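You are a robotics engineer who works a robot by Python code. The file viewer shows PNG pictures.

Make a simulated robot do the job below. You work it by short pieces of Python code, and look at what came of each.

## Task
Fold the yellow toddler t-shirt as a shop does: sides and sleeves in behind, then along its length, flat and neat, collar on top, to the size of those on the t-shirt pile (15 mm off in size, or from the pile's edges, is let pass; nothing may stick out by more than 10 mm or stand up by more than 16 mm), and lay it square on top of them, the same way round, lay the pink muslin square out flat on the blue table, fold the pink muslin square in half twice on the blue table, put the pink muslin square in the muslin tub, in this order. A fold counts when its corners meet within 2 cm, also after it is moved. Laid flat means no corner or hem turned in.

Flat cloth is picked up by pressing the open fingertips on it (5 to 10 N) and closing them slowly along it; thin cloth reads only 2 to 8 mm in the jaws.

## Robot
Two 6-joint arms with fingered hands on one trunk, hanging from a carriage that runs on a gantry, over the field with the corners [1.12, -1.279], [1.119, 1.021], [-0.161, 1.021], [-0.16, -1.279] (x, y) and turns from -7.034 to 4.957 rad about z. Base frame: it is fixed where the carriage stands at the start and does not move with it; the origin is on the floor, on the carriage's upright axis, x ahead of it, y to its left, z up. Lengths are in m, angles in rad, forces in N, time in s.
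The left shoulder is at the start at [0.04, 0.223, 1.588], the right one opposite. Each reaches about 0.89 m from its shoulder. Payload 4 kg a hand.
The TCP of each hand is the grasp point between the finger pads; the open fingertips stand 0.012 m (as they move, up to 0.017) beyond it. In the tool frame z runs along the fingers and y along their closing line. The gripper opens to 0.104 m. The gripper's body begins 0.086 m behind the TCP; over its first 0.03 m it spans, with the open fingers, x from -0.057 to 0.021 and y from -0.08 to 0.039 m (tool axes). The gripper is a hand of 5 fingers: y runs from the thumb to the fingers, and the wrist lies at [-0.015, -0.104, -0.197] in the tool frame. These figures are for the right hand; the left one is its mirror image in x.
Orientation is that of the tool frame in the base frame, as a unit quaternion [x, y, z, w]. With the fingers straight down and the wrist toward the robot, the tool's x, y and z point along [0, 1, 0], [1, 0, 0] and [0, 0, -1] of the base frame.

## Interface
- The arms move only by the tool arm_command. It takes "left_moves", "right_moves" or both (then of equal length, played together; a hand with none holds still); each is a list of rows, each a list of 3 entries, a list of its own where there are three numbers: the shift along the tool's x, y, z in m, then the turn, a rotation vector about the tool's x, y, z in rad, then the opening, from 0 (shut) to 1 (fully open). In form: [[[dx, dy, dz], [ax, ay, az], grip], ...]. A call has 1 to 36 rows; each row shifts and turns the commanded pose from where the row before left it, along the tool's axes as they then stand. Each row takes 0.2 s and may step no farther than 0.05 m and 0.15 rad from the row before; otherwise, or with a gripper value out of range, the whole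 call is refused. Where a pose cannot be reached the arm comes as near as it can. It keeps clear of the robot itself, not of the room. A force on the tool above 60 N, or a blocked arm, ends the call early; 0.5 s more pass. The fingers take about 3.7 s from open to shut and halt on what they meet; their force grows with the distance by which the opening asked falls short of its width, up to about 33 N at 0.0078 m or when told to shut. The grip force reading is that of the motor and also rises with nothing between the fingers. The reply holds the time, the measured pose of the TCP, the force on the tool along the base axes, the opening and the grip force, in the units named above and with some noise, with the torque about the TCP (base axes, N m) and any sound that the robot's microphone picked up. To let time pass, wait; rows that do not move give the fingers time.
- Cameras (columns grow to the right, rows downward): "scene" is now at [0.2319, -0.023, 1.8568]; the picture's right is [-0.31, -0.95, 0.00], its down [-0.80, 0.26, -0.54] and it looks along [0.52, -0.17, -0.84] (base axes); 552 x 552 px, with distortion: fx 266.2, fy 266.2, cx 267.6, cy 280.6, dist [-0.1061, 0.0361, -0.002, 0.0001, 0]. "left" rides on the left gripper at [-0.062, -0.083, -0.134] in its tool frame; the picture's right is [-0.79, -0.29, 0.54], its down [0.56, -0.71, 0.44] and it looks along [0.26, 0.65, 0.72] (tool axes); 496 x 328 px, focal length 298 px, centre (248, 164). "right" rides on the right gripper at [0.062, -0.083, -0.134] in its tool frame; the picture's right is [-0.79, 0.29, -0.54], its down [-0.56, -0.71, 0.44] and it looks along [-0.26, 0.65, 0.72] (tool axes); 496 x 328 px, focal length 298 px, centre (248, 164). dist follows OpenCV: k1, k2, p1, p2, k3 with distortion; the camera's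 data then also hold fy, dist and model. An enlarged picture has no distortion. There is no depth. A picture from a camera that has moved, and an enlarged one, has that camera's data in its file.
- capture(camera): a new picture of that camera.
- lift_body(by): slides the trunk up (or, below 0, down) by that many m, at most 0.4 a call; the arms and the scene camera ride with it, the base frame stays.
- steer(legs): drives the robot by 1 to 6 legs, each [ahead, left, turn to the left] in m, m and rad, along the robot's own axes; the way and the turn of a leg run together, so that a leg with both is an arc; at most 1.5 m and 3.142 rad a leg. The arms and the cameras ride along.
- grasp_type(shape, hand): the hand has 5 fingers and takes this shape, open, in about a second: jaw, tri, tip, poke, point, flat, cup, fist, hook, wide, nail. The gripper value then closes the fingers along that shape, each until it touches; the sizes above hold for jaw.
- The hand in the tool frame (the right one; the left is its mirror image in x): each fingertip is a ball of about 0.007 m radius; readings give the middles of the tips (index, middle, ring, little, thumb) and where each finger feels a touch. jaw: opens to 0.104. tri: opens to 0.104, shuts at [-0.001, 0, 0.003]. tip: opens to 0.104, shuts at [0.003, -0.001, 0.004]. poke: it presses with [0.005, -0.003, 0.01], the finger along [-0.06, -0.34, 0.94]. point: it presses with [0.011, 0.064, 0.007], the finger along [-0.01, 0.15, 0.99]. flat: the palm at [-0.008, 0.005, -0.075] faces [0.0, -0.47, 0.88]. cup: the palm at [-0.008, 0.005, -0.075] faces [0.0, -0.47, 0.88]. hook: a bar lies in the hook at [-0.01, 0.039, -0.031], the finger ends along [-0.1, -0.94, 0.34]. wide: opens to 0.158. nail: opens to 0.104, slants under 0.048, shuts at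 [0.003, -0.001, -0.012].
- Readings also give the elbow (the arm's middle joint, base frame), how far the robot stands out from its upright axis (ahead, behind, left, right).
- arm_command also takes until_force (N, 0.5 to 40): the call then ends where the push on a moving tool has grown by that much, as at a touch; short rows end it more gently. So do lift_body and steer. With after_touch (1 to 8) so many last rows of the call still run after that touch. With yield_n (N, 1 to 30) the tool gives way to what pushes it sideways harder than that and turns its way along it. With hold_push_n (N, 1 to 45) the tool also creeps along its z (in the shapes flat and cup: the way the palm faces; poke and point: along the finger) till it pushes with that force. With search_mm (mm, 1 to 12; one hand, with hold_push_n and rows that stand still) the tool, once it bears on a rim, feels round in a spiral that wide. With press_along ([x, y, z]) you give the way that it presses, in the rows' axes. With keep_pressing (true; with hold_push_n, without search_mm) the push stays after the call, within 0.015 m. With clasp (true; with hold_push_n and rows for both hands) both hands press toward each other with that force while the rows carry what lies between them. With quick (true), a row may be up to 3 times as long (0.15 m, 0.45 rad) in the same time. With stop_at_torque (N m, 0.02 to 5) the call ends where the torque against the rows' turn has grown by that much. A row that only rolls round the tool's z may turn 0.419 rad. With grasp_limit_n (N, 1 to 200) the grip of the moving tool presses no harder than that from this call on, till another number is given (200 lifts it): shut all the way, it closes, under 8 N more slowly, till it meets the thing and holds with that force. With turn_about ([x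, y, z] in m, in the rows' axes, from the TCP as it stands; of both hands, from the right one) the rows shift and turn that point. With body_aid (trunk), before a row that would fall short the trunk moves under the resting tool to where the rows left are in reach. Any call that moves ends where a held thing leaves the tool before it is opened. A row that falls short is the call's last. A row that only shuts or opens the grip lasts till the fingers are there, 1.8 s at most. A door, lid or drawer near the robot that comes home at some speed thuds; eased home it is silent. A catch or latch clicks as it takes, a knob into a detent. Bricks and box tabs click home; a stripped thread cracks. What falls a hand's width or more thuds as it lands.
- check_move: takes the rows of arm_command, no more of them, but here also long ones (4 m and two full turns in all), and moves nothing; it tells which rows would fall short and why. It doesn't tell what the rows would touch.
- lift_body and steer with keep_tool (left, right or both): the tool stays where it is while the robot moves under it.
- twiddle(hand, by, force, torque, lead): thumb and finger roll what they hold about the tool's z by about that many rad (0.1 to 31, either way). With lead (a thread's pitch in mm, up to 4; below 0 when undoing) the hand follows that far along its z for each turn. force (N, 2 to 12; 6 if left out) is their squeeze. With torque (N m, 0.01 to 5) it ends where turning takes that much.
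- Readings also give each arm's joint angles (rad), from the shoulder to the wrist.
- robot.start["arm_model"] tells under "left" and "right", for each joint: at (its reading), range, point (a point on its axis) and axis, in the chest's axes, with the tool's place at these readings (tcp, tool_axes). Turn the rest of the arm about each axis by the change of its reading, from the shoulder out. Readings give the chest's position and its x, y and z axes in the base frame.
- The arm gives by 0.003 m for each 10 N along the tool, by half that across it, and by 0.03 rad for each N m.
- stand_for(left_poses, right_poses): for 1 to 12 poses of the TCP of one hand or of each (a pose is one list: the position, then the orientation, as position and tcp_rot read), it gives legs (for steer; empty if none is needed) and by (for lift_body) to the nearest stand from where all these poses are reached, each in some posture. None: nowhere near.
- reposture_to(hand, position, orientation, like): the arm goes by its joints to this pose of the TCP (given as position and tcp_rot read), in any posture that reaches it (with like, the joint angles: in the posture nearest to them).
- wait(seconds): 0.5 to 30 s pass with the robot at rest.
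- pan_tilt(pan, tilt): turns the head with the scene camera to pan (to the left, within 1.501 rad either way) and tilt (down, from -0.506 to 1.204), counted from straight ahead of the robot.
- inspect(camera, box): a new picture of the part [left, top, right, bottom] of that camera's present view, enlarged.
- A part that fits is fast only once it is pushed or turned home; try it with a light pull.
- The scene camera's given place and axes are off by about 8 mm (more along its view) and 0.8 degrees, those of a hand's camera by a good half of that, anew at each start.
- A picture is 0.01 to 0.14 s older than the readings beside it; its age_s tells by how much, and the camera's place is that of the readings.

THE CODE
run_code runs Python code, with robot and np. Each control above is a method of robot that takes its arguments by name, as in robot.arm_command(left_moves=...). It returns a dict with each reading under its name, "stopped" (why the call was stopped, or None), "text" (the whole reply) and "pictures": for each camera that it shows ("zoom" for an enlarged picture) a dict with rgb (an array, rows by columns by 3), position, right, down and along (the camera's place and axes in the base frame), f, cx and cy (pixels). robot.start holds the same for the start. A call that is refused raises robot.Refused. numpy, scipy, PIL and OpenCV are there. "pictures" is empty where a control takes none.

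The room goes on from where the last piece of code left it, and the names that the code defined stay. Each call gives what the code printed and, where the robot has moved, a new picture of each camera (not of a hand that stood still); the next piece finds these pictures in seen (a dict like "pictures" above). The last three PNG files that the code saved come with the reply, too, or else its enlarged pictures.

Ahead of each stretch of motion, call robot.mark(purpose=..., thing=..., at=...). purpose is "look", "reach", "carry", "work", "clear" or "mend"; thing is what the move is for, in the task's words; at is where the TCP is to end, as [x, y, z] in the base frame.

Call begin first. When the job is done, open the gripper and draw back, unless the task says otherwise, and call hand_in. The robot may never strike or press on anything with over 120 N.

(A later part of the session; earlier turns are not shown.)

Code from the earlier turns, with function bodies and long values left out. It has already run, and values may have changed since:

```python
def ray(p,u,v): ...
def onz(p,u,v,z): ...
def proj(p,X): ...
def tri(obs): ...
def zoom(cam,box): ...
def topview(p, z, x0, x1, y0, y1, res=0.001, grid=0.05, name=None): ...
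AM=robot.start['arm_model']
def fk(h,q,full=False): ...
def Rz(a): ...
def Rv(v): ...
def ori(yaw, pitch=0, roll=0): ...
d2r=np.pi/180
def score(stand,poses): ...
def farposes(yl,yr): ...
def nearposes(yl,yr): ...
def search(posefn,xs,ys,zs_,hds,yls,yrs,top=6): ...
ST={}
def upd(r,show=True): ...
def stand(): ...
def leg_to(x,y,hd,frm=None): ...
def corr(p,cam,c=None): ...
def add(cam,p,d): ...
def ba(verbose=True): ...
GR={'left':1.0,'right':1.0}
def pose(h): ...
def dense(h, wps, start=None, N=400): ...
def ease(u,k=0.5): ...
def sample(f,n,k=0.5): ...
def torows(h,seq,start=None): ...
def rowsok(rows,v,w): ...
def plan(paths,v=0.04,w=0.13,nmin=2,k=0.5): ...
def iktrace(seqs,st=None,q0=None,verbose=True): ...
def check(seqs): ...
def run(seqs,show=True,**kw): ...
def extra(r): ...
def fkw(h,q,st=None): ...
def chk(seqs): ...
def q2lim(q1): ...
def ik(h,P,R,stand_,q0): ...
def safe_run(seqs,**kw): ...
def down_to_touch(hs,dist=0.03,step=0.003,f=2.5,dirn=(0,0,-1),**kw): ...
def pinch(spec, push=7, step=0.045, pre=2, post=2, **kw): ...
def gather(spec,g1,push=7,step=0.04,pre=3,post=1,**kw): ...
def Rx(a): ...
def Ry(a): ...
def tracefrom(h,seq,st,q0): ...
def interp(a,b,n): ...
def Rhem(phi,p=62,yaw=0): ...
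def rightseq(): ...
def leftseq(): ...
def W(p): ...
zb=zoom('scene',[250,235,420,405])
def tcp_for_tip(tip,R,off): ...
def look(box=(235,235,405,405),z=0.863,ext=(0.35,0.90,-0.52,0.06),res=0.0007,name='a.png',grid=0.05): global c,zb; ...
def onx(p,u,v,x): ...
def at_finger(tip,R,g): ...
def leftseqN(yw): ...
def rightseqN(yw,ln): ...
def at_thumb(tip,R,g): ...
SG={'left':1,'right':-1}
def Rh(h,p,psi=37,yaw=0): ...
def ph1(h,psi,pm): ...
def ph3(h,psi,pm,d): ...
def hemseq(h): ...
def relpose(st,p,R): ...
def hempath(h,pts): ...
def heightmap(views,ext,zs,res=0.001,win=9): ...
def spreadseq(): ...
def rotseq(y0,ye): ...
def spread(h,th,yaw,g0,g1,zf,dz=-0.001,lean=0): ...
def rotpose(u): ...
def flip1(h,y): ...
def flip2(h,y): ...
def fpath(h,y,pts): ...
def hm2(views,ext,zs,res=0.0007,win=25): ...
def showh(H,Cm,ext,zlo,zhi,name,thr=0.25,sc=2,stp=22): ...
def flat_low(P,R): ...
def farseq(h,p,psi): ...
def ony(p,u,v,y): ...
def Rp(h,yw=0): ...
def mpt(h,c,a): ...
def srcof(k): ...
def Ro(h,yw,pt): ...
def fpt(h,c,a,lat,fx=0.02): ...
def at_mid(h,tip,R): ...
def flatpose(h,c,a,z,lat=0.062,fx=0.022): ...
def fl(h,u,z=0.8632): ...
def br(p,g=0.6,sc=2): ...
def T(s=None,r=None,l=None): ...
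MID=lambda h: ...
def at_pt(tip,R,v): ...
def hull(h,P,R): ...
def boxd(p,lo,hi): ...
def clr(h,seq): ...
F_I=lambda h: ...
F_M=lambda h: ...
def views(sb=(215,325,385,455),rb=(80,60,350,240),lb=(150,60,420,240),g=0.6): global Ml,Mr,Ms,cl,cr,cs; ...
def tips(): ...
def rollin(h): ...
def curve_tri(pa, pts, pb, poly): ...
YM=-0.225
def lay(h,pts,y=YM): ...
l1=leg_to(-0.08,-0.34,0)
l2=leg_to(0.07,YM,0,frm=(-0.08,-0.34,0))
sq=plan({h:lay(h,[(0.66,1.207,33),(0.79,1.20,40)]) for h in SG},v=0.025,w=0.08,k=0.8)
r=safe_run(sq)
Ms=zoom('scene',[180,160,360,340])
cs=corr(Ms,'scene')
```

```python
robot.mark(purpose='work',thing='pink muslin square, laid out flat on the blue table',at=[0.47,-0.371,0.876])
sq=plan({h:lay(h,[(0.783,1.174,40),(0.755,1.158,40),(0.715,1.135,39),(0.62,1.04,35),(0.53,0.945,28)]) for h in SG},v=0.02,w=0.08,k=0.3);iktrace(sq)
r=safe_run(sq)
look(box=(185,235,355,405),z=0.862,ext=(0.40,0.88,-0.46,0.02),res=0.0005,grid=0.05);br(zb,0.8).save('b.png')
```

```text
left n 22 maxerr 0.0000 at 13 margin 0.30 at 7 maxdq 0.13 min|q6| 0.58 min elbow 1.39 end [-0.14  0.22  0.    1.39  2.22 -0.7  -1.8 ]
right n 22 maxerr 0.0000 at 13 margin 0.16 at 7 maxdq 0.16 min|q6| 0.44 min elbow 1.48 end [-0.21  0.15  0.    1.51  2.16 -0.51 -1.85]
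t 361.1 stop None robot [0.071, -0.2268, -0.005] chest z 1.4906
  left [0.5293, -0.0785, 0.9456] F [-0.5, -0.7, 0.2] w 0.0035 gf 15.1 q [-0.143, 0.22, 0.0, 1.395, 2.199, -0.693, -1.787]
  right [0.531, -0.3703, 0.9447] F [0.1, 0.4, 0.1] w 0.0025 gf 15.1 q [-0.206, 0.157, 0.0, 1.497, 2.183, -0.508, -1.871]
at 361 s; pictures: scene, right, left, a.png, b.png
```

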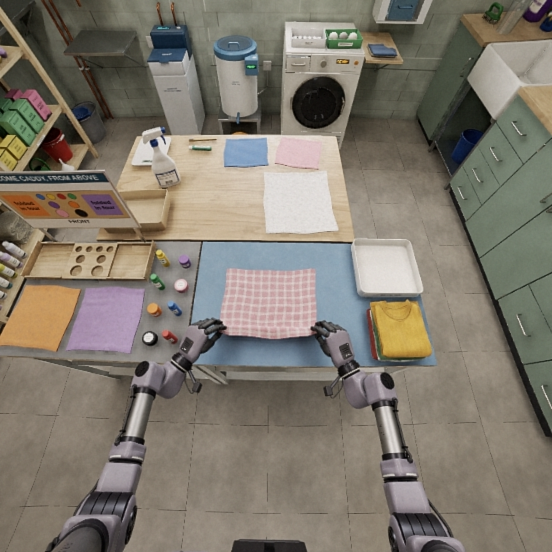

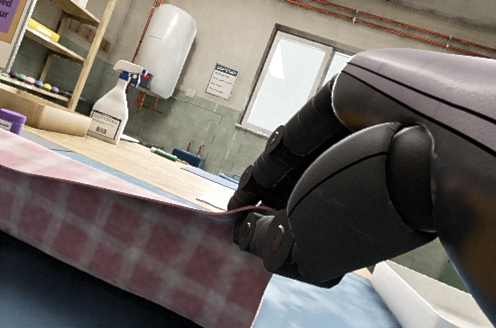

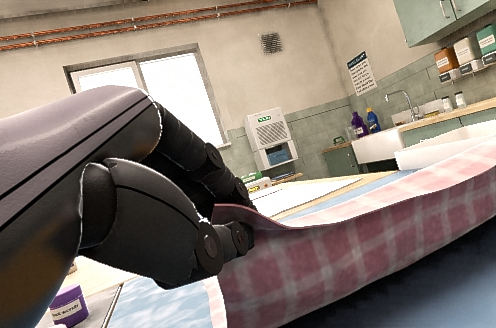

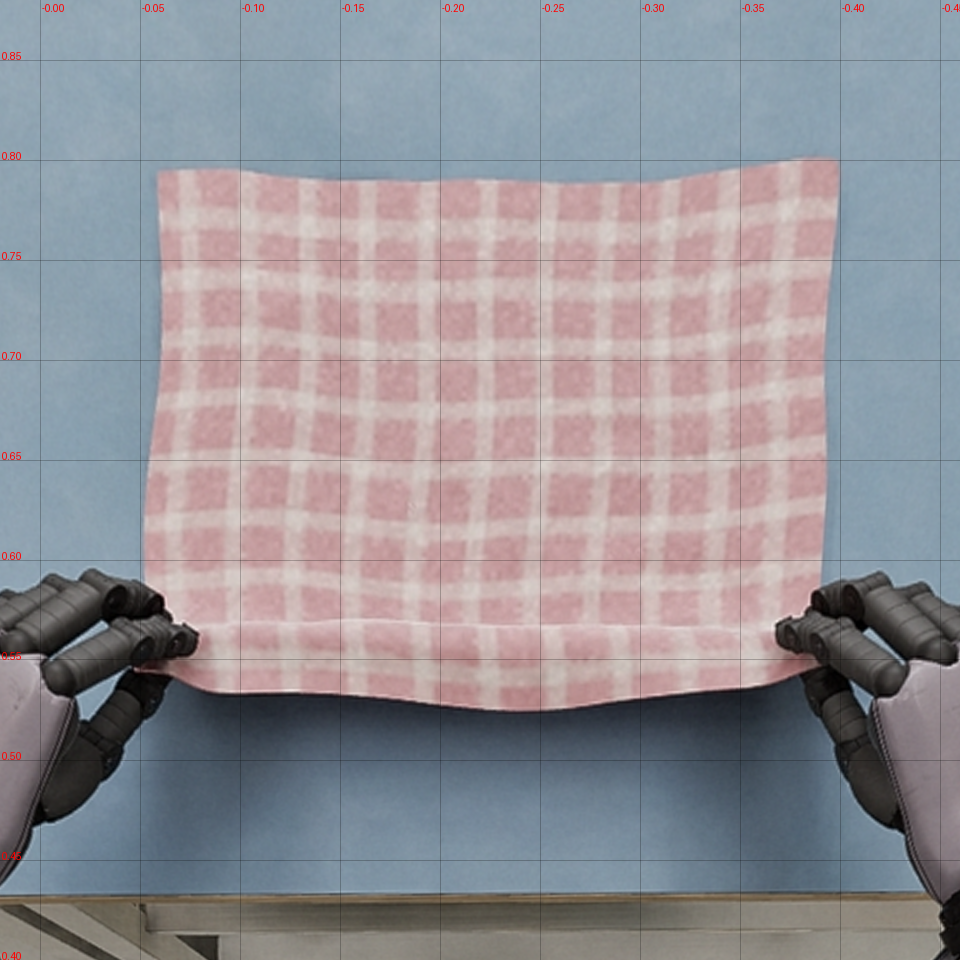

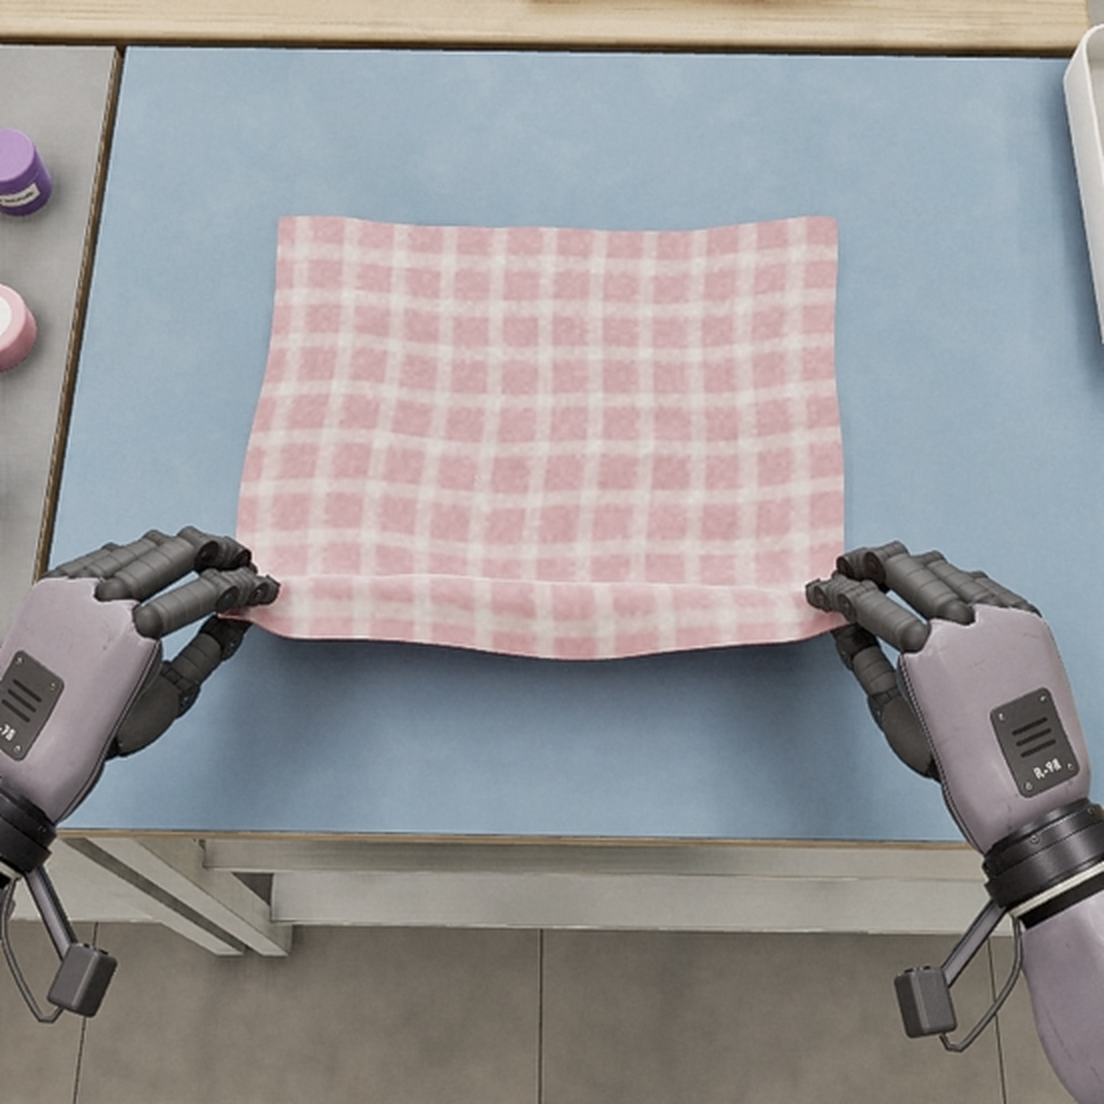

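```python
sq=plan({h:lay(h,[(0.493,0.902,25),(0.470,0.8765,24)],y=-0.2235) for h in SG},v=0.014,w=0.08,k=0.4);iktrace(sq)
r=safe_run(sq);extra(r);tips()
look(box=(185,235,355,405),z=0.862,ext=(0.40,0.88,-0.46,0.02),res=0.0005,grid=0.05)
```

```text
left n 8 maxerr 0.0000 at 0 margin 0.36 at 7 maxdq 0.07 min|q6| 0.69 min elbow 0.95 end [-0.1   0.21  0.    0.95  2.5  -1.02 -2.24]
right n 8 maxerr 0.0000 at 0 margin 0.28 at 7 maxdq 0.08 min|q6| 0.51 min elbow 1.08 end [-0.18  0.16  0.    1.08  2.58 -0.85 -2.38]
t 363.3 stop None robot [0.071, -0.2268, -0.005] chest z 1.4906
  left [0.471, -0.0779, 0.8775] F [-0.5, -1.1, 0.6] w 0.0035 gf 14.7 q [-0.094, 0.202, 0.0, 0.958, 2.496, -1.009, -2.229]
  right [0.4697, -0.3696, 0.8766] F [0.3, 0.4, 0.1] w 0.0025 gf 15.4 q [-0.182, 0.161, 0.0, 1.086, 2.578, -0.843, -2.365]
   | left_fingertips: [[-0.005, 0.0073, 0.0028], [0.0098, 0.0088, 0.0029], [0.0259, 0.0038, -0.0001], [0.0438, 0.005, -0.0123], [0.0009, -0.0036, 0.0009]]
   | right_fingertips: [[0.006, 0.0074, 0.0045], [-0.0098, 0.0086, 0.0044], [-0.0261, 0.0029, 0.0002], [-0.0438, 0.0045, -0.0123], [-0.0012, -0.0043, 0.001]]
   | left joints allow a turn about the tool's z of: [1.92, -1.047]
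   | right joints allow a turn about the tool's z of: [0.524, -2.094]
left [[0.4742, -0.0845, 0.8832], [0.4832, -0.073, 0.8806], [0.4873, -0.0577, 0.874], [0.4903, -0.0364, 0.8769], [0.47, -0.0772, 0.8739]]
right [[0.4746, -0.3614, 0.8811], [0.482, -0.3753, 0.879], [0.4827, -0.3922, 0.8737], [0.4827, -0.4134, 0.8787], [0.4683, -0.3707, 0.8724]]
at 363 s; pictures: scene, right, left, a.png
```

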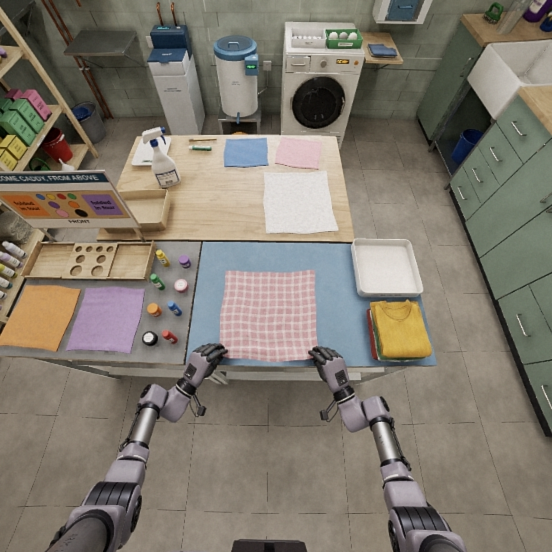

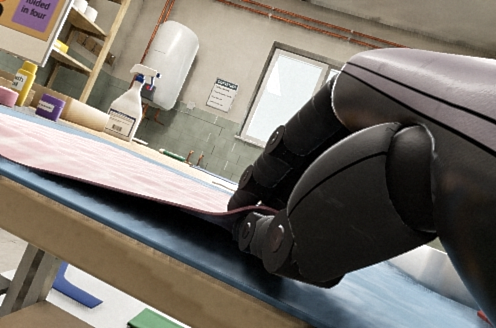

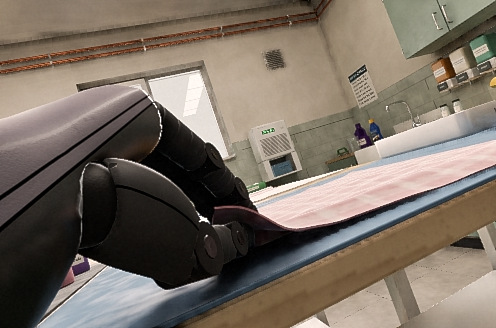

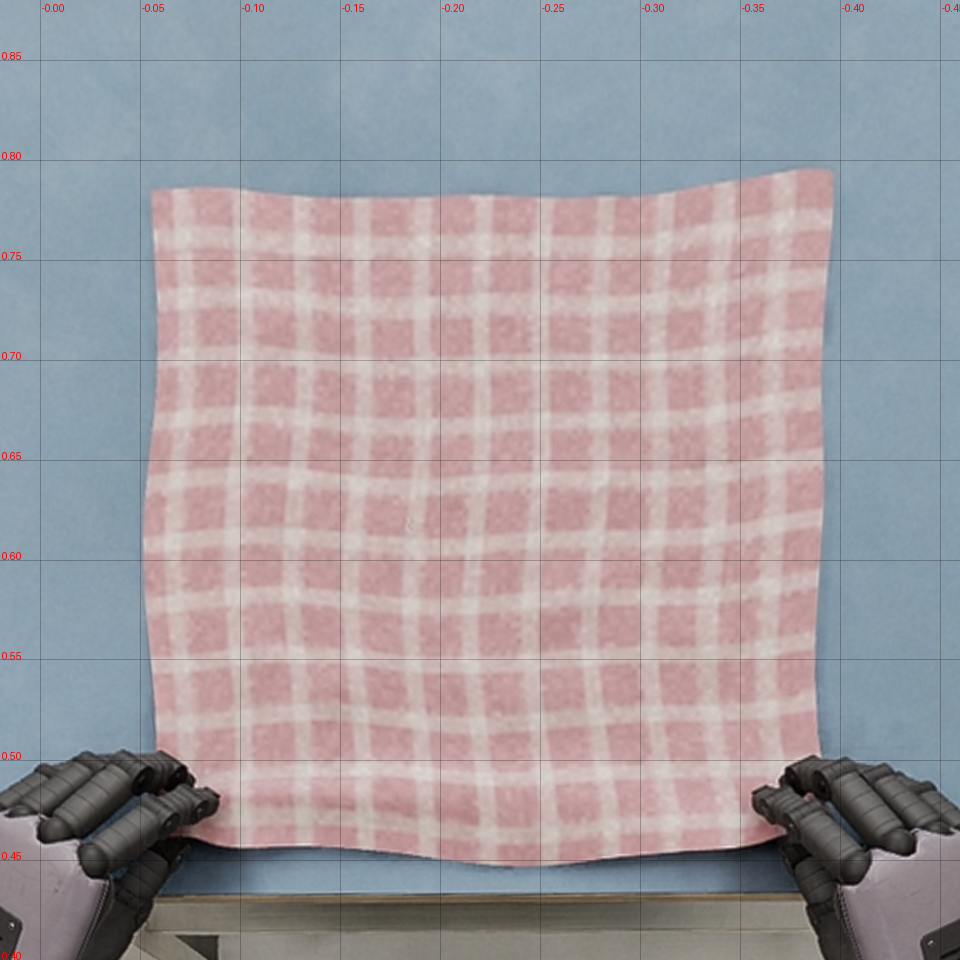

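```python
robot.mark(purpose='clear',thing='pink muslin square, laid flat',at=[0.43,-0.40,0.905])
sq={}
for h in SG:
    P,R=pose(h);tip=P+R@[0,-0.007,0.003];s=SG[h]
    D=[(0,0,0,.07),(0,0,0,.13),(0,0,0,.19),(-0.001,0.001,0,.25),(-0.005,0.004,-0.001,.31),(-0.013,0.010,-0.001,.37),(-0.024,0.018,-0.001,.43),(-0.036,0.026,-0.001,.49),(-0.048,0.032,-0.001,.55),(-0.057,0.036,-0.002,.61),(-0.062,0.037,-0.004,.67)]
    sq[h]=[(at_thumb(tip+[a,s*b,c],R,g),R,g) for a,b,c,g in D]
iktrace(sq);r=safe_run(sq)
r=upd(robot.wait(seconds=1.0),False)
look(box=(185,235,355,405),z=0.862,ext=(0.40,0.88,-0.46,0.02),res=0.0005,grid=0.05);tips()
```

```text
left n 11 maxerr 0.0000 at 7 margin 0.29 at 10 maxdq 0.03 min|q6| 0.96 min elbow 0.96 end [-0.27  0.3   0.    1.18  2.58 -0.97 -2.19]
right n 11 maxerr 0.0000 at 7 margin 0.22 at 10 maxdq 0.03 min|q6| 0.80 min elbow 1.09 end [-0.34  0.25  0.    1.28  2.65 -0.81 -2.33]
t 366.1 stop None robot [0.071, -0.2268, -0.005] chest z 1.4905
  left [0.4284, -0.0455, 0.9011] F [-0.4, -0.8, 0.5] w 0.0527 gf 0.0 q [-0.269, 0.293, 0.0, 1.185, 2.567, -0.963, -2.182]
  right [0.4284, -0.4028, 0.9] F [0.1, 0.5, 0.2] w 0.0577 gf 0.1 q [-0.34, 0.251, 0.0, 1.283, 2.649, -0.808, -2.33]
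left [[0.4505, -0.0607, 0.9347], [0.46, -0.0454, 0.9299], [0.4688, -0.0273, 0.9269], [0.4738, -0.0027, 0.9285], [0.4053, -0.0416, 0.8647]]
right [[0.4522, -0.3879, 0.9328], [0.4601, -0.405, 0.9286], [0.4674, -0.4237, 0.9273], [0.4665, -0.4504, 0.9309], [0.4048, -0.407, 0.8641]]
at 367 s; pictures: scene, right, left, a.png
```

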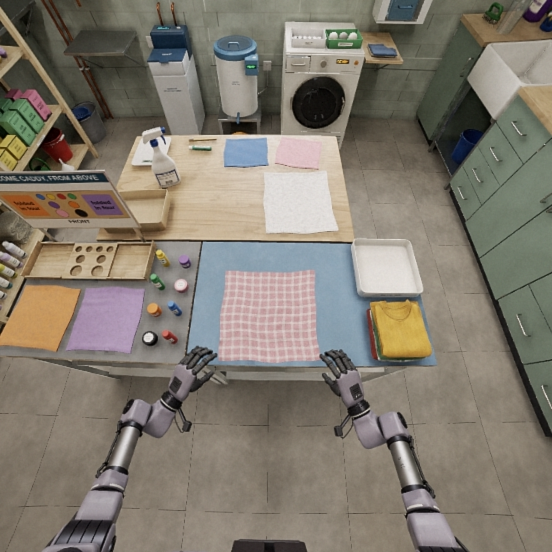

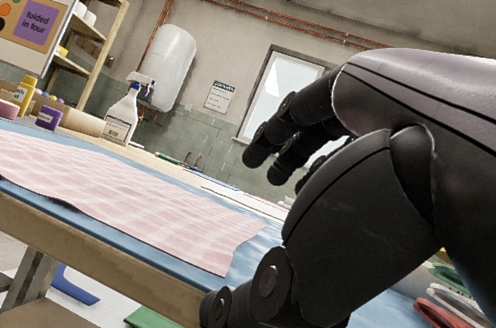

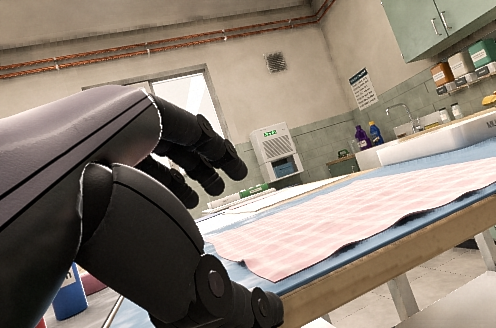

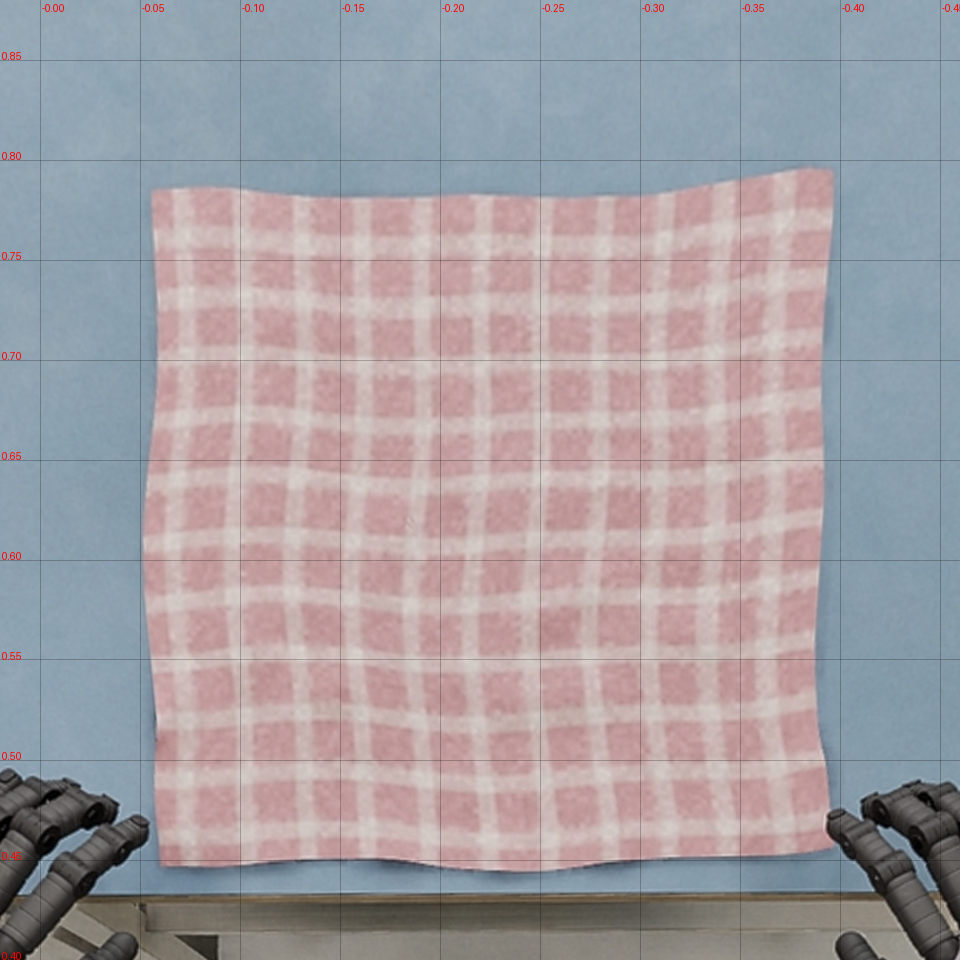

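```python
def RB(h,b,psi,th): return Ry(b*d2r)@ori(-SG[h]*psi*d2r,th*d2r)
KN=np.array([[0.012,0.036,-0.03],[-0.01,0.04,-0.028],[-0.03,0.036,-0.032],[-0.05,0.03,-0.04],[-0.045,0.009,-0.012],[-0.026,0.008,0],[-0.01,0.007,0.004],[-0.05,0.03,-0.075],[0.012,0.03,-0.075]])
def lowest(h,R): return float(((R@(KN*[-SG[h],1,1]).T)[2]).min()-0.009)
res=[]
for psi in (40,50,60):
  for b in (140,150,160,170,180):
    for th in (90,100,110,120):
      for xr,zc in ((0.07,1.38),(0.15,1.38),(0.22,1.38),(0.15,1.30)):
        R=RB('right',b,psi,th);z=0.865-lowest('right',R)
        q,e,m=ik('right',np.array([0.71,YM-0.148,z]),R,(xr,YM,0,zc),np.array([0.4,0.1,0,1.6,0.8,-1.7,0.6]))
        if e<1e-3 and m>0.03: res.append((round(z,3),psi,b,th,xr,zc,round(float(m),2),q.round(2).tolist(),round(float(np.degrees(np.arcsin(-R[2,1]))))))
print(AM['right']['range'])
res.sort()
for r_ in res:
    if r_[2]+ (r_[3]-90)*0 >=150: print(r_)
```

```text
20, 0.15, 1.3, 0.1, [0.74, -0.09, 0.0, 1.06, 0.21, -1.91, 0.8], 52)
(0.89, 40, 170, 120, 0.15, 1.38, 0.27, [0.76, -0.08, 0.0, 0.76, 0.2, -1.64, 0.74], 52)
(0.89, 40, 170, 120, 0.22, 1.38, 0.15, [0.47, -0.1, 0.0, 1.25, 0.18, -1.85, 0.77], 52)
(0.891, 50, 170, 120, 0.15, 1.3, 0.09, [0.68, -0.07, 0.0, 1.17, 0.27, -1.92, 0.97], 53)
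(0.891, 50, 170, 120, 0.15, 1.38, 0.26, [0.68, -0.06, 0.0, 0.91, 0.26, -1.66, 0.9], 53)
(0.891, 50, 170, 120, 0.22, 1.38, 0.16, [0.42, -0.08, 0.0, 1.34, 0.25, -1.83, 0.93], 53)
(0.891, 60, 150, 120, 0.07, 1.38, 0.28, [0.66, -0.04, 0.0, 0.92, 0.32, -1.28, 0.93], 39)
(0.891, 60, 150, 120, 0.15, 1.3, 0.16, [0.41, -0.06, 0.0, 1.59, 0.28, -1.68, 1.05], 39)
(0.891, 60, 150, 120, 0.15, 1.38, 0.17, [0.37, -0.06, 0.0, 1.39, 0.29, -1.45, 0.98], 39)
(0.891, 60, 150, 120, 0.22, 1.38, 0.13, [0.16, -0.07, 0.0, 1.68, 0.28, -1.53, 0.99], 39)
(0.892, 40, 160, 110, 0.15, 1.3, 0.11, [0.72, -0.05, 0.0, 1.1, 0.34, -1.9, 0.77], 53)
(0.892, 40, 160, 110, 0.15, 1.38, 0.3, [0.74, -0.04, 0.0, 0.8, 0.33, -1.64, 0.67], 53)
(0.892, 40, 160, 110, 0.22, 1.38, 0.18, [0.45, -0.06, 0.0, 1.28, 0.32, -1.83, 0.73], 53)
(0.892, 50, 150, 110, 0.15, 1.3, 0.22, [0.54, -0.02, 0.0, 1.4, 0.43, -1.79, 0.89], 45)
(0.892, 50, 150, 110, 0.15, 1.38, 0.25, [0.52, -0.02, 0.0, 1.17, 0.42, -1.56, 0.79], 45)
(0.892, 50, 150, 110, 0.22, 1.38, 0.19, [0.29, -0.02, 0.0, 1.52, 0.41, -1.67, 0.83], 45)
(0.892, 60, 170, 120, 0.15, 1.3, 0.1, [0.61, -0.05, 0.0, 1.29, 0.32, -1.91, 1.15], 54)
(0.892, 60, 170, 120, 0.15, 1.38, 0.25, [0.6, -0.04, 0.0, 1.05, 0.31, -1.67, 1.07], 54)
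(0.892, 60, 170, 120, 0.22, 1.38, 0.16, [0.36, -0.06, 0.0, 1.43, 0.3, -1.81, 1.11], 54)
(0.894, 50, 160, 110, 0.15, 1.3, 0.13, [0.64, -0.01, 0.0, 1.23, 0.44, -1.88, 0.94], 54)
(0.894, 50, 160, 110, 0.15, 1.38, 0.3, [0.65, -0.01, 0.0, 0.96, 0.42, -1.64, 0.83], 54)
(0.894, 50, 160, 110, 0.22, 1.38, 0.21, [0.39, -0.02, 0.0, 1.38, 0.43, -1.79, 0.89], 54)
(0.895, 40, 150, 100, 0.15, 1.3, 0.13, [0.7, -0.01, 0.0, 1.12, 0.47, -1.88, 0.71], 52)
(0.895, 40, 150, 100, 0.15, 1.38, 0.33, [0.73, -0.01, 0.0, 0.8, 0.45, -1.62, 0.59], 52)
(0.895, 40, 150, 100, 0.22, 1.38, 0.2, [0.45, -0.01, 0.0, 1.29, 0.46, -1.81, 0.67], 52)
(0.895, 40, 180, 120, 0.15, 1.3, 0.08, [0.9, -0.08, 0.0, 0.75, 0.24, -1.93, 0.82], 60)
(0.895, 40, 180, 120, 0.22, 1.38, 0.09, [0.6, -0.09, 0.0, 1.03, 0.21, -1.92, 0.8], 60)
(0.895, 50, 180, 120, 0.15, 1.3, 0.04, [0.81, -0.06, 0.0, 0.92, 0.3, -1.96, 1.0], 60)
(0.895, 50, 180, 120, 0.15, 1.38, 0.33, [0.9, -0.05, 0.0, 0.48, 0.28, -1.63, 0.9], 60)
(0.895, 50, 180, 120, 0.22, 1.38, 0.09, [0.53, -0.07, 0.0, 1.15, 0.27, -1.92, 0.98], 60)
(0.895, 60, 180, 120, 0.15, 1.38, 0.3, [0.76, -0.04, 0.0, 0.76, 0.33, -1.71, 1.09], 60)
(0.895, 60, 180, 120, 0.22, 1.38, 0.1, [0.47, -0.05, 0.0, 1.26, 0.33, -1.91, 1.16], 60)
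(0.896, 60, 150, 110, 0.07, 1.38, 0.38, [0.82, 0.01, 0.0, 0.64, 0.52, -1.29, 0.8], 47)
(0.896, 60, 150, 110, 0.15, 1.3, 0.27, [0.47, 0.02, 0.0, 1.5, 0.52, -1.74, 1.06], 47)
(0.896, 60, 150, 110, 0.15, 1.38, 0.26, [0.45, 0.01, 0.0, 1.27, 0.51, -1.52, 0.94], 47)
(0.896, 60, 150, 110, 0.22, 1.38, 0.22, [0.23, 0.02, 0.0, 1.6, 0.51, -1.61, 0.99], 47)
(0.897, 40, 170, 110, 0.15, 1.3, 0.08, [0.86, -0.04, 0.0, 0.82, 0.36, -1.93, 0.79], 62)
(0.897, 40, 170, 110, 0.22, 1.38, 0.1, [0.57, -0.05, 0.0, 1.08, 0.35, -1.91, 0.77], 62)
(0.897, 60, 160, 110, 0.15, 1.3, 0.16, [0.57, 0.02, 0.0, 1.35, 0.53, -1.85, 1.12], 56)
(0.897, 60, 160, 110, 0.15, 1.38, 0.29, [0.56, 0.01, 0.0, 1.1, 0.5, -1.62, 0.99], 56)
(0.897, 60, 160, 110, 0.22, 1.38, 0.23, [0.32, 0.02, 0.0, 1.48, 0.52, -1.74, 1.06], 56)
(0.898, 50, 170, 110, 0.15, 1.3, 0.06, [0.76, -0.01, 0.0, 1.01, 0.46, -1.95, 0.98], 63)
(0.898, 50, 170, 110, 0.15, 1.38, 0.35, [0.83, -0.01, 0.0, 0.62, 0.43, -1.66, 0.84], 63)
(0.898, 50, 170, 110, 0.22, 1.38, 0.12, [0.5, -0.01, 0.0, 1.21, 0.44, -1.89, 0.94], 63)
(0.899, 50, 150, 100, 0.15, 1.3, 0.16, [0.63, 0.04, 0.0, 1.24, 0.6, -1.84, 0.88], 53)
(0.899, 50, 150, 100, 0.15, 1.38, 0.34, [0.64, 0.03, 0.0, 0.96, 0.57, -1.62, 0.73], 53)
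(0.899, 50, 150, 100, 0.22, 1.38, 0.25, [0.38, 0.04, 0.0, 1.39, 0.6, -1.75, 0.82], 53)
(0.9, 40, 160, 100, 0.15, 1.3, 0.09, [0.84, -0.01, 0.0, 0.85, 0.48, -1.92, 0.74], 62)
(0.9, 40, 160, 100, 0.22, 1.38, 0.12, [0.56, -0.01, 0.0, 1.1, 0.47, -1.89, 0.72], 62)
(0.9, 60, 170, 110, 0.15, 1.3, 0.07, [0.67, 0.02, 0.0, 1.17, 0.54, -1.93, 1.16], 64)
(0.9, 60, 170, 110, 0.15, 1.38, 0.32, [0.7, 0.01, 0.0, 0.87, 0.5, -1.69, 1.02], 64)
(0.9, 60, 170, 110, 0.22, 1.38, 0.15, [0.42, 0.02, 0.0, 1.33, 0.53, -1.85, 1.12], 64)
(0.902, 40, 180, 110, 0.22, 1.38, 0.07, [0.72, -0.04, 0.0, 0.8, 0.37, -1.94, 0.79], 70)
(0.902, 50, 160, 100, 0.15, 1.3, 0.09, [0.74, 0.03, 0.0, 1.04, 0.61, -1.91, 0.92], 63)
(0.902, 50, 160, 100, 0.15, 1.38, 0.37, [0.82, 0.03, 0.0, 0.63, 0.57, -1.64, 0.73], 63)
(0.902, 50, 160, 100, 0.22, 1.38, 0.16, [0.48, 0.04, 0.0, 1.23, 0.6, -1.85, 0.88], 63)
(0.902, 50, 180, 110, 0.15, 1.3, 0.06, [0.93, -0.01, 0.0, 0.66, 0.46, -1.95, 0.98], 70)
(0.902, 50, 180, 110, 0.22, 1.38, 0.06, [0.62, -0.01, 0.0, 0.98, 0.46, -1.95, 0.98], 70)
(0.902, 60, 180, 110, 0.15, 1.38, 0.25, [0.99, 0.01, 0.0, 0.28, 0.49, -1.58, 0.97], 70)
(0.902, 60, 180, 110, 0.22, 1.38, 0.07, [0.53, 0.02, 0.0, 1.15, 0.54, -1.94, 1.17], 70)
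(0.903, 40, 150, 90, 0.15, 1.3, 0.11, [0.84, 0.02, 0.0, 0.84, 0.58, -1.9, 0.66], 60)
(0.903, 40, 150, 90, 0.22, 1.38, 0.14, [0.56, 0.02, 0.0, 1.09, 0.58, -1.87, 0.64], 60)
(0.904, 60, 150, 100, 0.15, 1.3, 0.23, [0.54, 0.08, 0.0, 1.36, 0.72, -1.78, 1.04], 54)
(0.904, 60, 150, 100, 0.15, 1.38, 0.34, [0.55, 0.07, 0.0, 1.1, 0.69, -1.58, 0.87], 54)
(0.904, 60, 150, 100, 0.22, 1.38, 0.3, [0.3, 0.09, 0.0, 1.48, 0.72, -1.67, 0.97], 54)
(0.905, 40, 170, 100, 0.22, 1.38, 0.08, [0.69, -0.01, 0.0, 0.83, 0.48, -1.93, 0.74], 71)
(0.905, 50, 170, 100, 0.15, 1.3, 0.07, [0.89, 0.03, 0.0, 0.74, 0.6, -1.94, 0.93], 72)
(0.905, 50, 170, 100, 0.22, 1.38, 0.08, [0.59, 0.03, 0.0, 1.02, 0.61, -1.92, 0.92], 72)
(0.905, 60, 160, 100, 0.15, 1.3, 0.13, [0.64, 0.07, 0.0, 1.2, 0.73, -1.87, 1.1], 64)
(0.905, 60, 160, 100, 0.15, 1.38, 0.35, [0.67, 0.06, 0.0, 0.88, 0.68, -1.65, 0.91], 64)
(0.905, 60, 160, 100, 0.22, 1.38, 0.22, [0.39, 0.08, 0.0, 1.35, 0.72, -1.79, 1.04], 64)
(0.906, 40, 160, 90, 0.22, 1.38, 0.1, [0.69, 0.02, 0.0, 0.82, 0.58, -1.91, 0.66], 70)
(0.906, 50, 150, 90, 0.15, 1.3, 0.12, [0.74, 0.07, 0.0, 1.02, 0.74, -1.88, 0.82], 60)
(0.906, 50, 150, 90, 0.15, 1.38, 0.41, [0.86, 0.06, 0.0, 0.53, 0.69, -1.6, 0.58], 60)
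(0.906, 50, 150, 90, 0.22, 1.38, 0.19, [0.48, 0.08, 0.0, 1.2, 0.75, -1.82, 0.78], 60)
(0.907, 60, 170, 100, 0.15, 1.3, 0.07, [0.75, 0.07, 0.0, 1.0, 0.72, -1.94, 1.14], 73)
(0.907, 60, 170, 100, 0.15, 1.38, 0.38, [0.89, 0.05, 0.0, 0.45, 0.65, -1.63, 0.88], 73)
(0.907, 60, 170, 100, 0.22, 1.38, 0.13, [0.49, 0.07, 0.0, 1.19, 0.73, -1.88, 1.1], 73)
(0.909, 50, 160, 90, 0.15, 1.3, 0.1, [0.88, 0.06, 0.0, 0.73, 0.73, -1.91, 0.83], 70)
(0.909, 50, 160, 90, 0.22, 1.38, 0.12, [0.58, 0.07, 0.0, 1.0, 0.74, -1.89, 0.83], 70)
(0.909, 50, 180, 100, 0.22, 1.38, 0.07, [0.74, 0.03, 0.0, 0.72, 0.6, -1.94, 0.93], 80)
(0.909, 60, 180, 100, 0.15, 1.3, 0.05, [0.9, 0.06, 0.0, 0.68, 0.71, -1.96, 1.14], 80)
(0.909, 60, 180, 100, 0.22, 1.38, 0.06, [0.6, 0.07, 0.0, 0.98, 0.72, -1.95, 1.14], 80)
(0.911, 60, 160, 90, 0.15, 1.3, 0.12, [0.73, 0.11, 0.0, 0.99, 0.88, -1.89, 1.04], 70)
(0.911, 60, 160, 90, 0.22, 1.38, 0.18, [0.48, 0.12, 0.0, 1.16, 0.89, -1.83, 0.99], 70)
(0.912, 50, 170, 90, 0.22, 1.38, 0.09, [0.73, 0.06, 0.0, 0.71, 0.73, -1.92, 0.84], 80)
(0.912, 60, 150, 90, 0.15, 1.3, 0.18, [0.63, 0.12, 0.0, 1.18, 0.89, -1.82, 0.99], 60)
(0.912, 60, 150, 90, 0.15, 1.38, 0.39, [0.69, 0.1, 0.0, 0.82, 0.84, -1.62, 0.76], 60)
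(0.912, 60, 150, 90, 0.22, 1.38, 0.27, [0.39, 0.13, 0.0, 1.32, 0.9, -1.74, 0.92], 60)
(0.912, 60, 170, 90, 0.15, 1.3, 0.08, [0.87, 0.1, 0.0, 0.71, 0.86, -1.92, 1.05], 80)
(0.912, 60, 170, 90, 0.22, 1.38, 0.11, [0.58, 0.11, 0.0, 0.97, 0.88, -1.9, 1.04], 80)
(0.914, 60, 180, 90, 0.22, 1.38, 0.08, [0.71, 0.1, 0.0, 0.69, 0.86, -1.93, 1.05], 90)
at 367 s; pictures: none, as the robot has not moved
```

```python
PS=46
RD={h:ori(-SG[h]*PS*d2r,40*d2r) for h in SG}
A0={'left':np.array([0.497,-0.085,0]),'right':np.array([0.505,-0.371,0])};A1={'left':np.array([0.442,-0.085,0]),'right':np.array([0.442,-0.371,0])}
def fold1(h,pts,yc=-0.228,hw=0.148): return [(np.array([x,yc+SG[h]*hw,z]),RB(h,b,ps,th),0) for x,z,b,ps,th in pts]
FP=[(0.425,0.90,14,PS,78),(0.47,0.955,42,PS+2,85),(0.54,0.985,78,PS+4,95),(0.61,0.975,112,PS+4,105),(0.665,0.94,142,PS+2,114),(0.705,0.893,168,PS,120)]
for xr,zc in ((0.12,1.36),(0.16,1.36),(0.16,1.33),(0.19,1.36)):
    for h in ('right',):
        Rg=RB(h,0,PS,76);yg=-0.228+SG[h]*0.148
        s=[(at_pt(A0[h]+[0,0,0.868],RD[h],F_M(h)),RD[h],1),(at_pt(A1[h]+[0,0,0.868],RD[h],F_M(h)),RD[h],1),(at_thumb([0.435,yg,0.80],Rg,0.72),Rg,1),(np.array([0.41,yg,0.868]),Rg,0)]+fold1(h,FP)
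        Q,M=tracefrom(h,s,(xr,-0.2268,0,zc),[-0.4,0.2,0,2,1.5,-0.6,-1.4]);print(xr,zc,M.round(2))
        if (xr,zc)==(0.16,1.36): print(Q.round(2))
```

```text
0.12 1.36 [0.54 0.52 0.24 0.19 0.2  0.35 0.27 0.22 0.17 0.3 ]
0.16 1.36 [0.54 0.42 0.22 0.16 0.15 0.34 0.18 0.23 0.14 0.22]
[[-0.57  0.4   0.    1.93  1.84 -0.64 -1.66]
 [-0.73  0.46  0.    1.98  2.06 -0.6  -1.88]
 [-0.38  0.29  0.    1.26  2.65 -1.38 -2.46]
 [-0.51  0.33  0.    1.41  2.7  -1.33 -2.47]
 [-0.62  0.41  0.    1.7   2.71 -1.   -2.24]
 [-0.66  0.56  0.    2.12  2.45 -0.44 -1.52]
 [-0.46  0.22  0.    2.33  0.88 -0.79  0.22]
 [-0.07  0.03  0.    2.17  0.52 -1.39  0.68]
 [ 0.27 -0.06  0.    1.76  0.31 -1.72  0.82]
 [ 0.61 -0.07  0.    1.11  0.23 -1.77  0.86]]
0.16 1.33 [ 0.46  0.37  0.19  0.12  0.1   0.24 -0.6  -1.34 -1.02 -1.39]
0.19 1.36 [ 0.5   0.35  0.2   0.15  0.11  0.22 -0.54 -1.3  -1.05 -1.39]
at 367 s; pictures: none, as the robot has not moved
```

```python
robot.mark(purpose='reach',thing='near corners of the pink muslin square',at=[0.47,-0.395,0.835])
r=upd(robot.lift_body(by=1.36-stand()[3],keep_tool='both'));assert r['stopped'] is None
r=upd(robot.steer(legs=[leg_to(0.14,-0.228,0)],keep_tool='both'));assert r['stopped'] is None
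paths={}
for h in SG:
    R=RD[h];d=R[:,1]*[1,1,0];d/=np.linalg.norm(d)
    paths[h]=[(at_pt(A0[h]-0.035*d+[0,0,0.912],R,F_M(h)),R,0.9),(at_pt(A0[h]-0.012*d+[0,0,0.893],R,F_M(h)),R,1.0),(at_pt(A0[h]+[0,0,0.877],R,F_M(h)),R,1.0)]
sq=plan(paths,v=0.016,w=0.06);iktrace(sq)
print([(p+R@[0,-0.007-0.052*g,0.003]).round(3).tolist() for p,R,g in sq['right']])
```

```text
t 369.8 stop None robot [0.071, -0.2268, -0.005] chest z 1.3605
  left [0.4281, -0.0458, 0.9014] F [-0.5, -0.9, 0.3] w 0.0713 gf 0.1 q [-0.517, 0.473, 0.0, 1.838, 2.592, -0.562, -1.96]
  right [0.428, -0.4024, 0.9001] F [0.3, 0.5, 0.1] w 0.0688 gf 0.0 q [-0.569, 0.405, 0.0, 1.918, 2.604, -0.405, -2.093]
t 372.1 stop None robot [0.1187, -0.2257, -0.002] chest z 1.3605
  left [0.4277, -0.046, 0.9012] F [-0.7, -1.0, 0.7] w 0.0713 gf 0.0 q [-0.639, 0.51, 0.0, 1.861, 2.758, -0.609, -2.136]
  right [0.4272, -0.403, 0.9003] F [0.3, 0.2, 0.2] w 0.0688 gf 0.1 q [-0.693, 0.443, 0.0, 1.916, 2.85, -0.485, -2.346]
left n 15 maxerr 0.0000 at 4 margin 0.12 at 0 maxdq 0.15 min|q6| 0.49 min elbow 1.86 end [-0.5   0.36  0.    1.93  1.72 -0.66 -1.53]
right n 15 maxerr 0.0000 at 3 margin 0.03 at 0 maxdq 0.16 min|q6| 0.43 min elbow 1.92 end [-0.47  0.37  0.    1.92  1.72 -0.67 -1.52]
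[[0.404, -0.411, 0.865], [0.403, -0.416, 0.864], [0.403, -0.422, 0.863], [0.403, -0.427, 0.861], [0.404, -0.432, 0.859], [0.405, -0.437, 0.856], [0.406, -0.441, 0.852], [0.408, -0.445, 0.849], [0.41, -0.448, 0.845], [0.413, -0.452, 0.841], [0.417, -0.449, 0.833], [0.423, -0.441, 0.823], [0.428, -0.436, 0.815], [0.432, -0.432, 0.808], [0.435, -0.43, 0.802]]
at 372 s; pictures: scene
```

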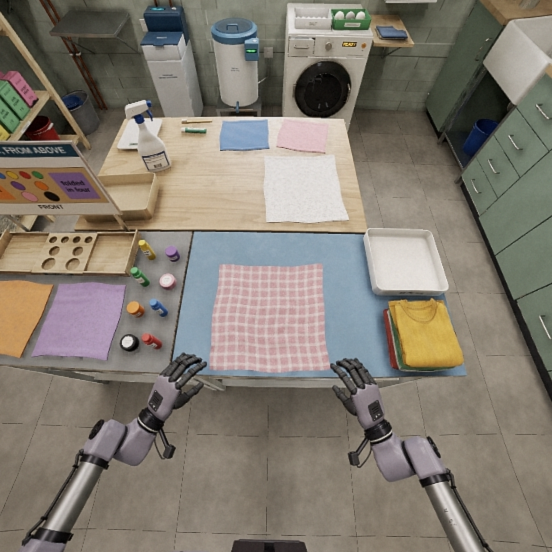

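```python
RD={h:ori(-SG[h]*PS*d2r,37*d2r) for h in SG};paths={}
for h in SG:
    R=RD[h];d=R[:,1]*[1,1,0];d/=np.linalg.norm(d)
    paths[h]=[(at_pt(A0[h]-0.035*d+[0,0,0.908],R,F_M(h)),R,0.9),(at_pt(A0[h]-0.012*d+[0,0,0.89],R,F_M(h)),R,1.0),(at_pt(A0[h]+[0,0,0.877],R,F_M(h)),R,1.0)]
sq=plan(paths,v=0.018,w=0.07);iktrace(sq);r=safe_run(sq,show=False)
r=down_to_touch(['left','right'],0.014,step=0.002,f=2.5);tips()
assert r['stopped']
robot.mark(purpose='work',thing='pink muslin square, near hem drawn over the table edge',at=[0.41,-0.403,0.833])
us=[0,0,0.04,0.13,0.27,0.43,0.59,0.74,0.86,0.94]
sq={h:[(pose(h)[0]+(A1[h]-A0[h])*u+[0,0,-0.0008],pose(h)[1],1.0) for u in us] for h in SG}
r=safe_run(sq,hold_push_n=3.5,press_along=[0,-0.602,0.799]);tips()
look(box=(185,245,355,415),z=0.862,ext=(0.36,0.80,-0.46,0.0),res=0.0005,grid=0.05)
```

```text
left n 13 maxerr 0.0000 at 2 margin 0.12 at 0 maxdq 0.20 min|q6| 0.46 min elbow 1.86 end [-0.51  0.34  0.    1.99  1.56 -0.67 -1.4 ]
right n 13 maxerr 0.0000 at 10 margin 0.04 at 0 maxdq 0.22 min|q6| 0.39 min elbow 1.92 end [-0.48  0.35  0.    1.97  1.57 -0.68 -1.39]
t 376.9 stop stopped in row 7 (right hand): the force on the tool changed by as much as was asked; the commanded pose now lies on the row's line, as far along as the tool got robot [0.1188, -0.2257, -0.002] chest z 1.3604
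  left [0.4556, -0.0564, 0.8348] F [-0.7, -1.0, 0.7] w 0.104 gf 0.0 q [-0.492, 0.335, 0.0, 1.941, 1.604, -0.681, -1.454]
  right [0.464, -0.3991, 0.8355] F [0.1, 0.1, 0.2] w 0.0955 gf 0.1 q [-0.471, 0.337, 0.0, 1.934, 1.585, -0.684, -1.428]
left [[0.4812, -0.0989, 0.8688], [0.4972, -0.0851, 0.8666], [0.5107, -0.0693, 0.87], [0.5178, -0.0414, 0.8827], [0.4241, -0.024, 0.7963]]
right [[0.49, -0.3565, 0.8694], [0.5059, -0.3704, 0.8675], [0.5188, -0.3866, 0.8715], [0.5249, -0.4139, 0.8797], [0.4315, -0.4312, 0.7984]]
t 380.0 stop None robot [0.1187, -0.2257, -0.002] chest z 1.3605
  left [0.4033, -0.0565, 0.8345] F [-1.5, -1.1, 4.7] w 0.1028 gf 0.0 q [-0.634, 0.391, 0.0, 1.998, 1.754, -0.621, -1.595]
  right [0.4047, -0.3991, 0.8358] F [-1.8, 0.6, 6.6] w 0.0952 gf 0.0 q [-0.634, 0.401, 0.0, 2.0, 1.759, -0.616, -1.593]
left [[0.4279, -0.0982, 0.8653], [0.4448, -0.0851, 0.8665], [0.4583, -0.0693, 0.8699], [0.4655, -0.0412, 0.8825], [0.3719, -0.0243, 0.7958]]
right [[0.4279, -0.3606, 0.8635], [0.4454, -0.3716, 0.8675], [0.4592, -0.3867, 0.8722], [0.465, -0.4139, 0.8817], [0.3726, -0.4316, 0.7987]]
at 381 s; pictures: scene, right, left, a.png
```

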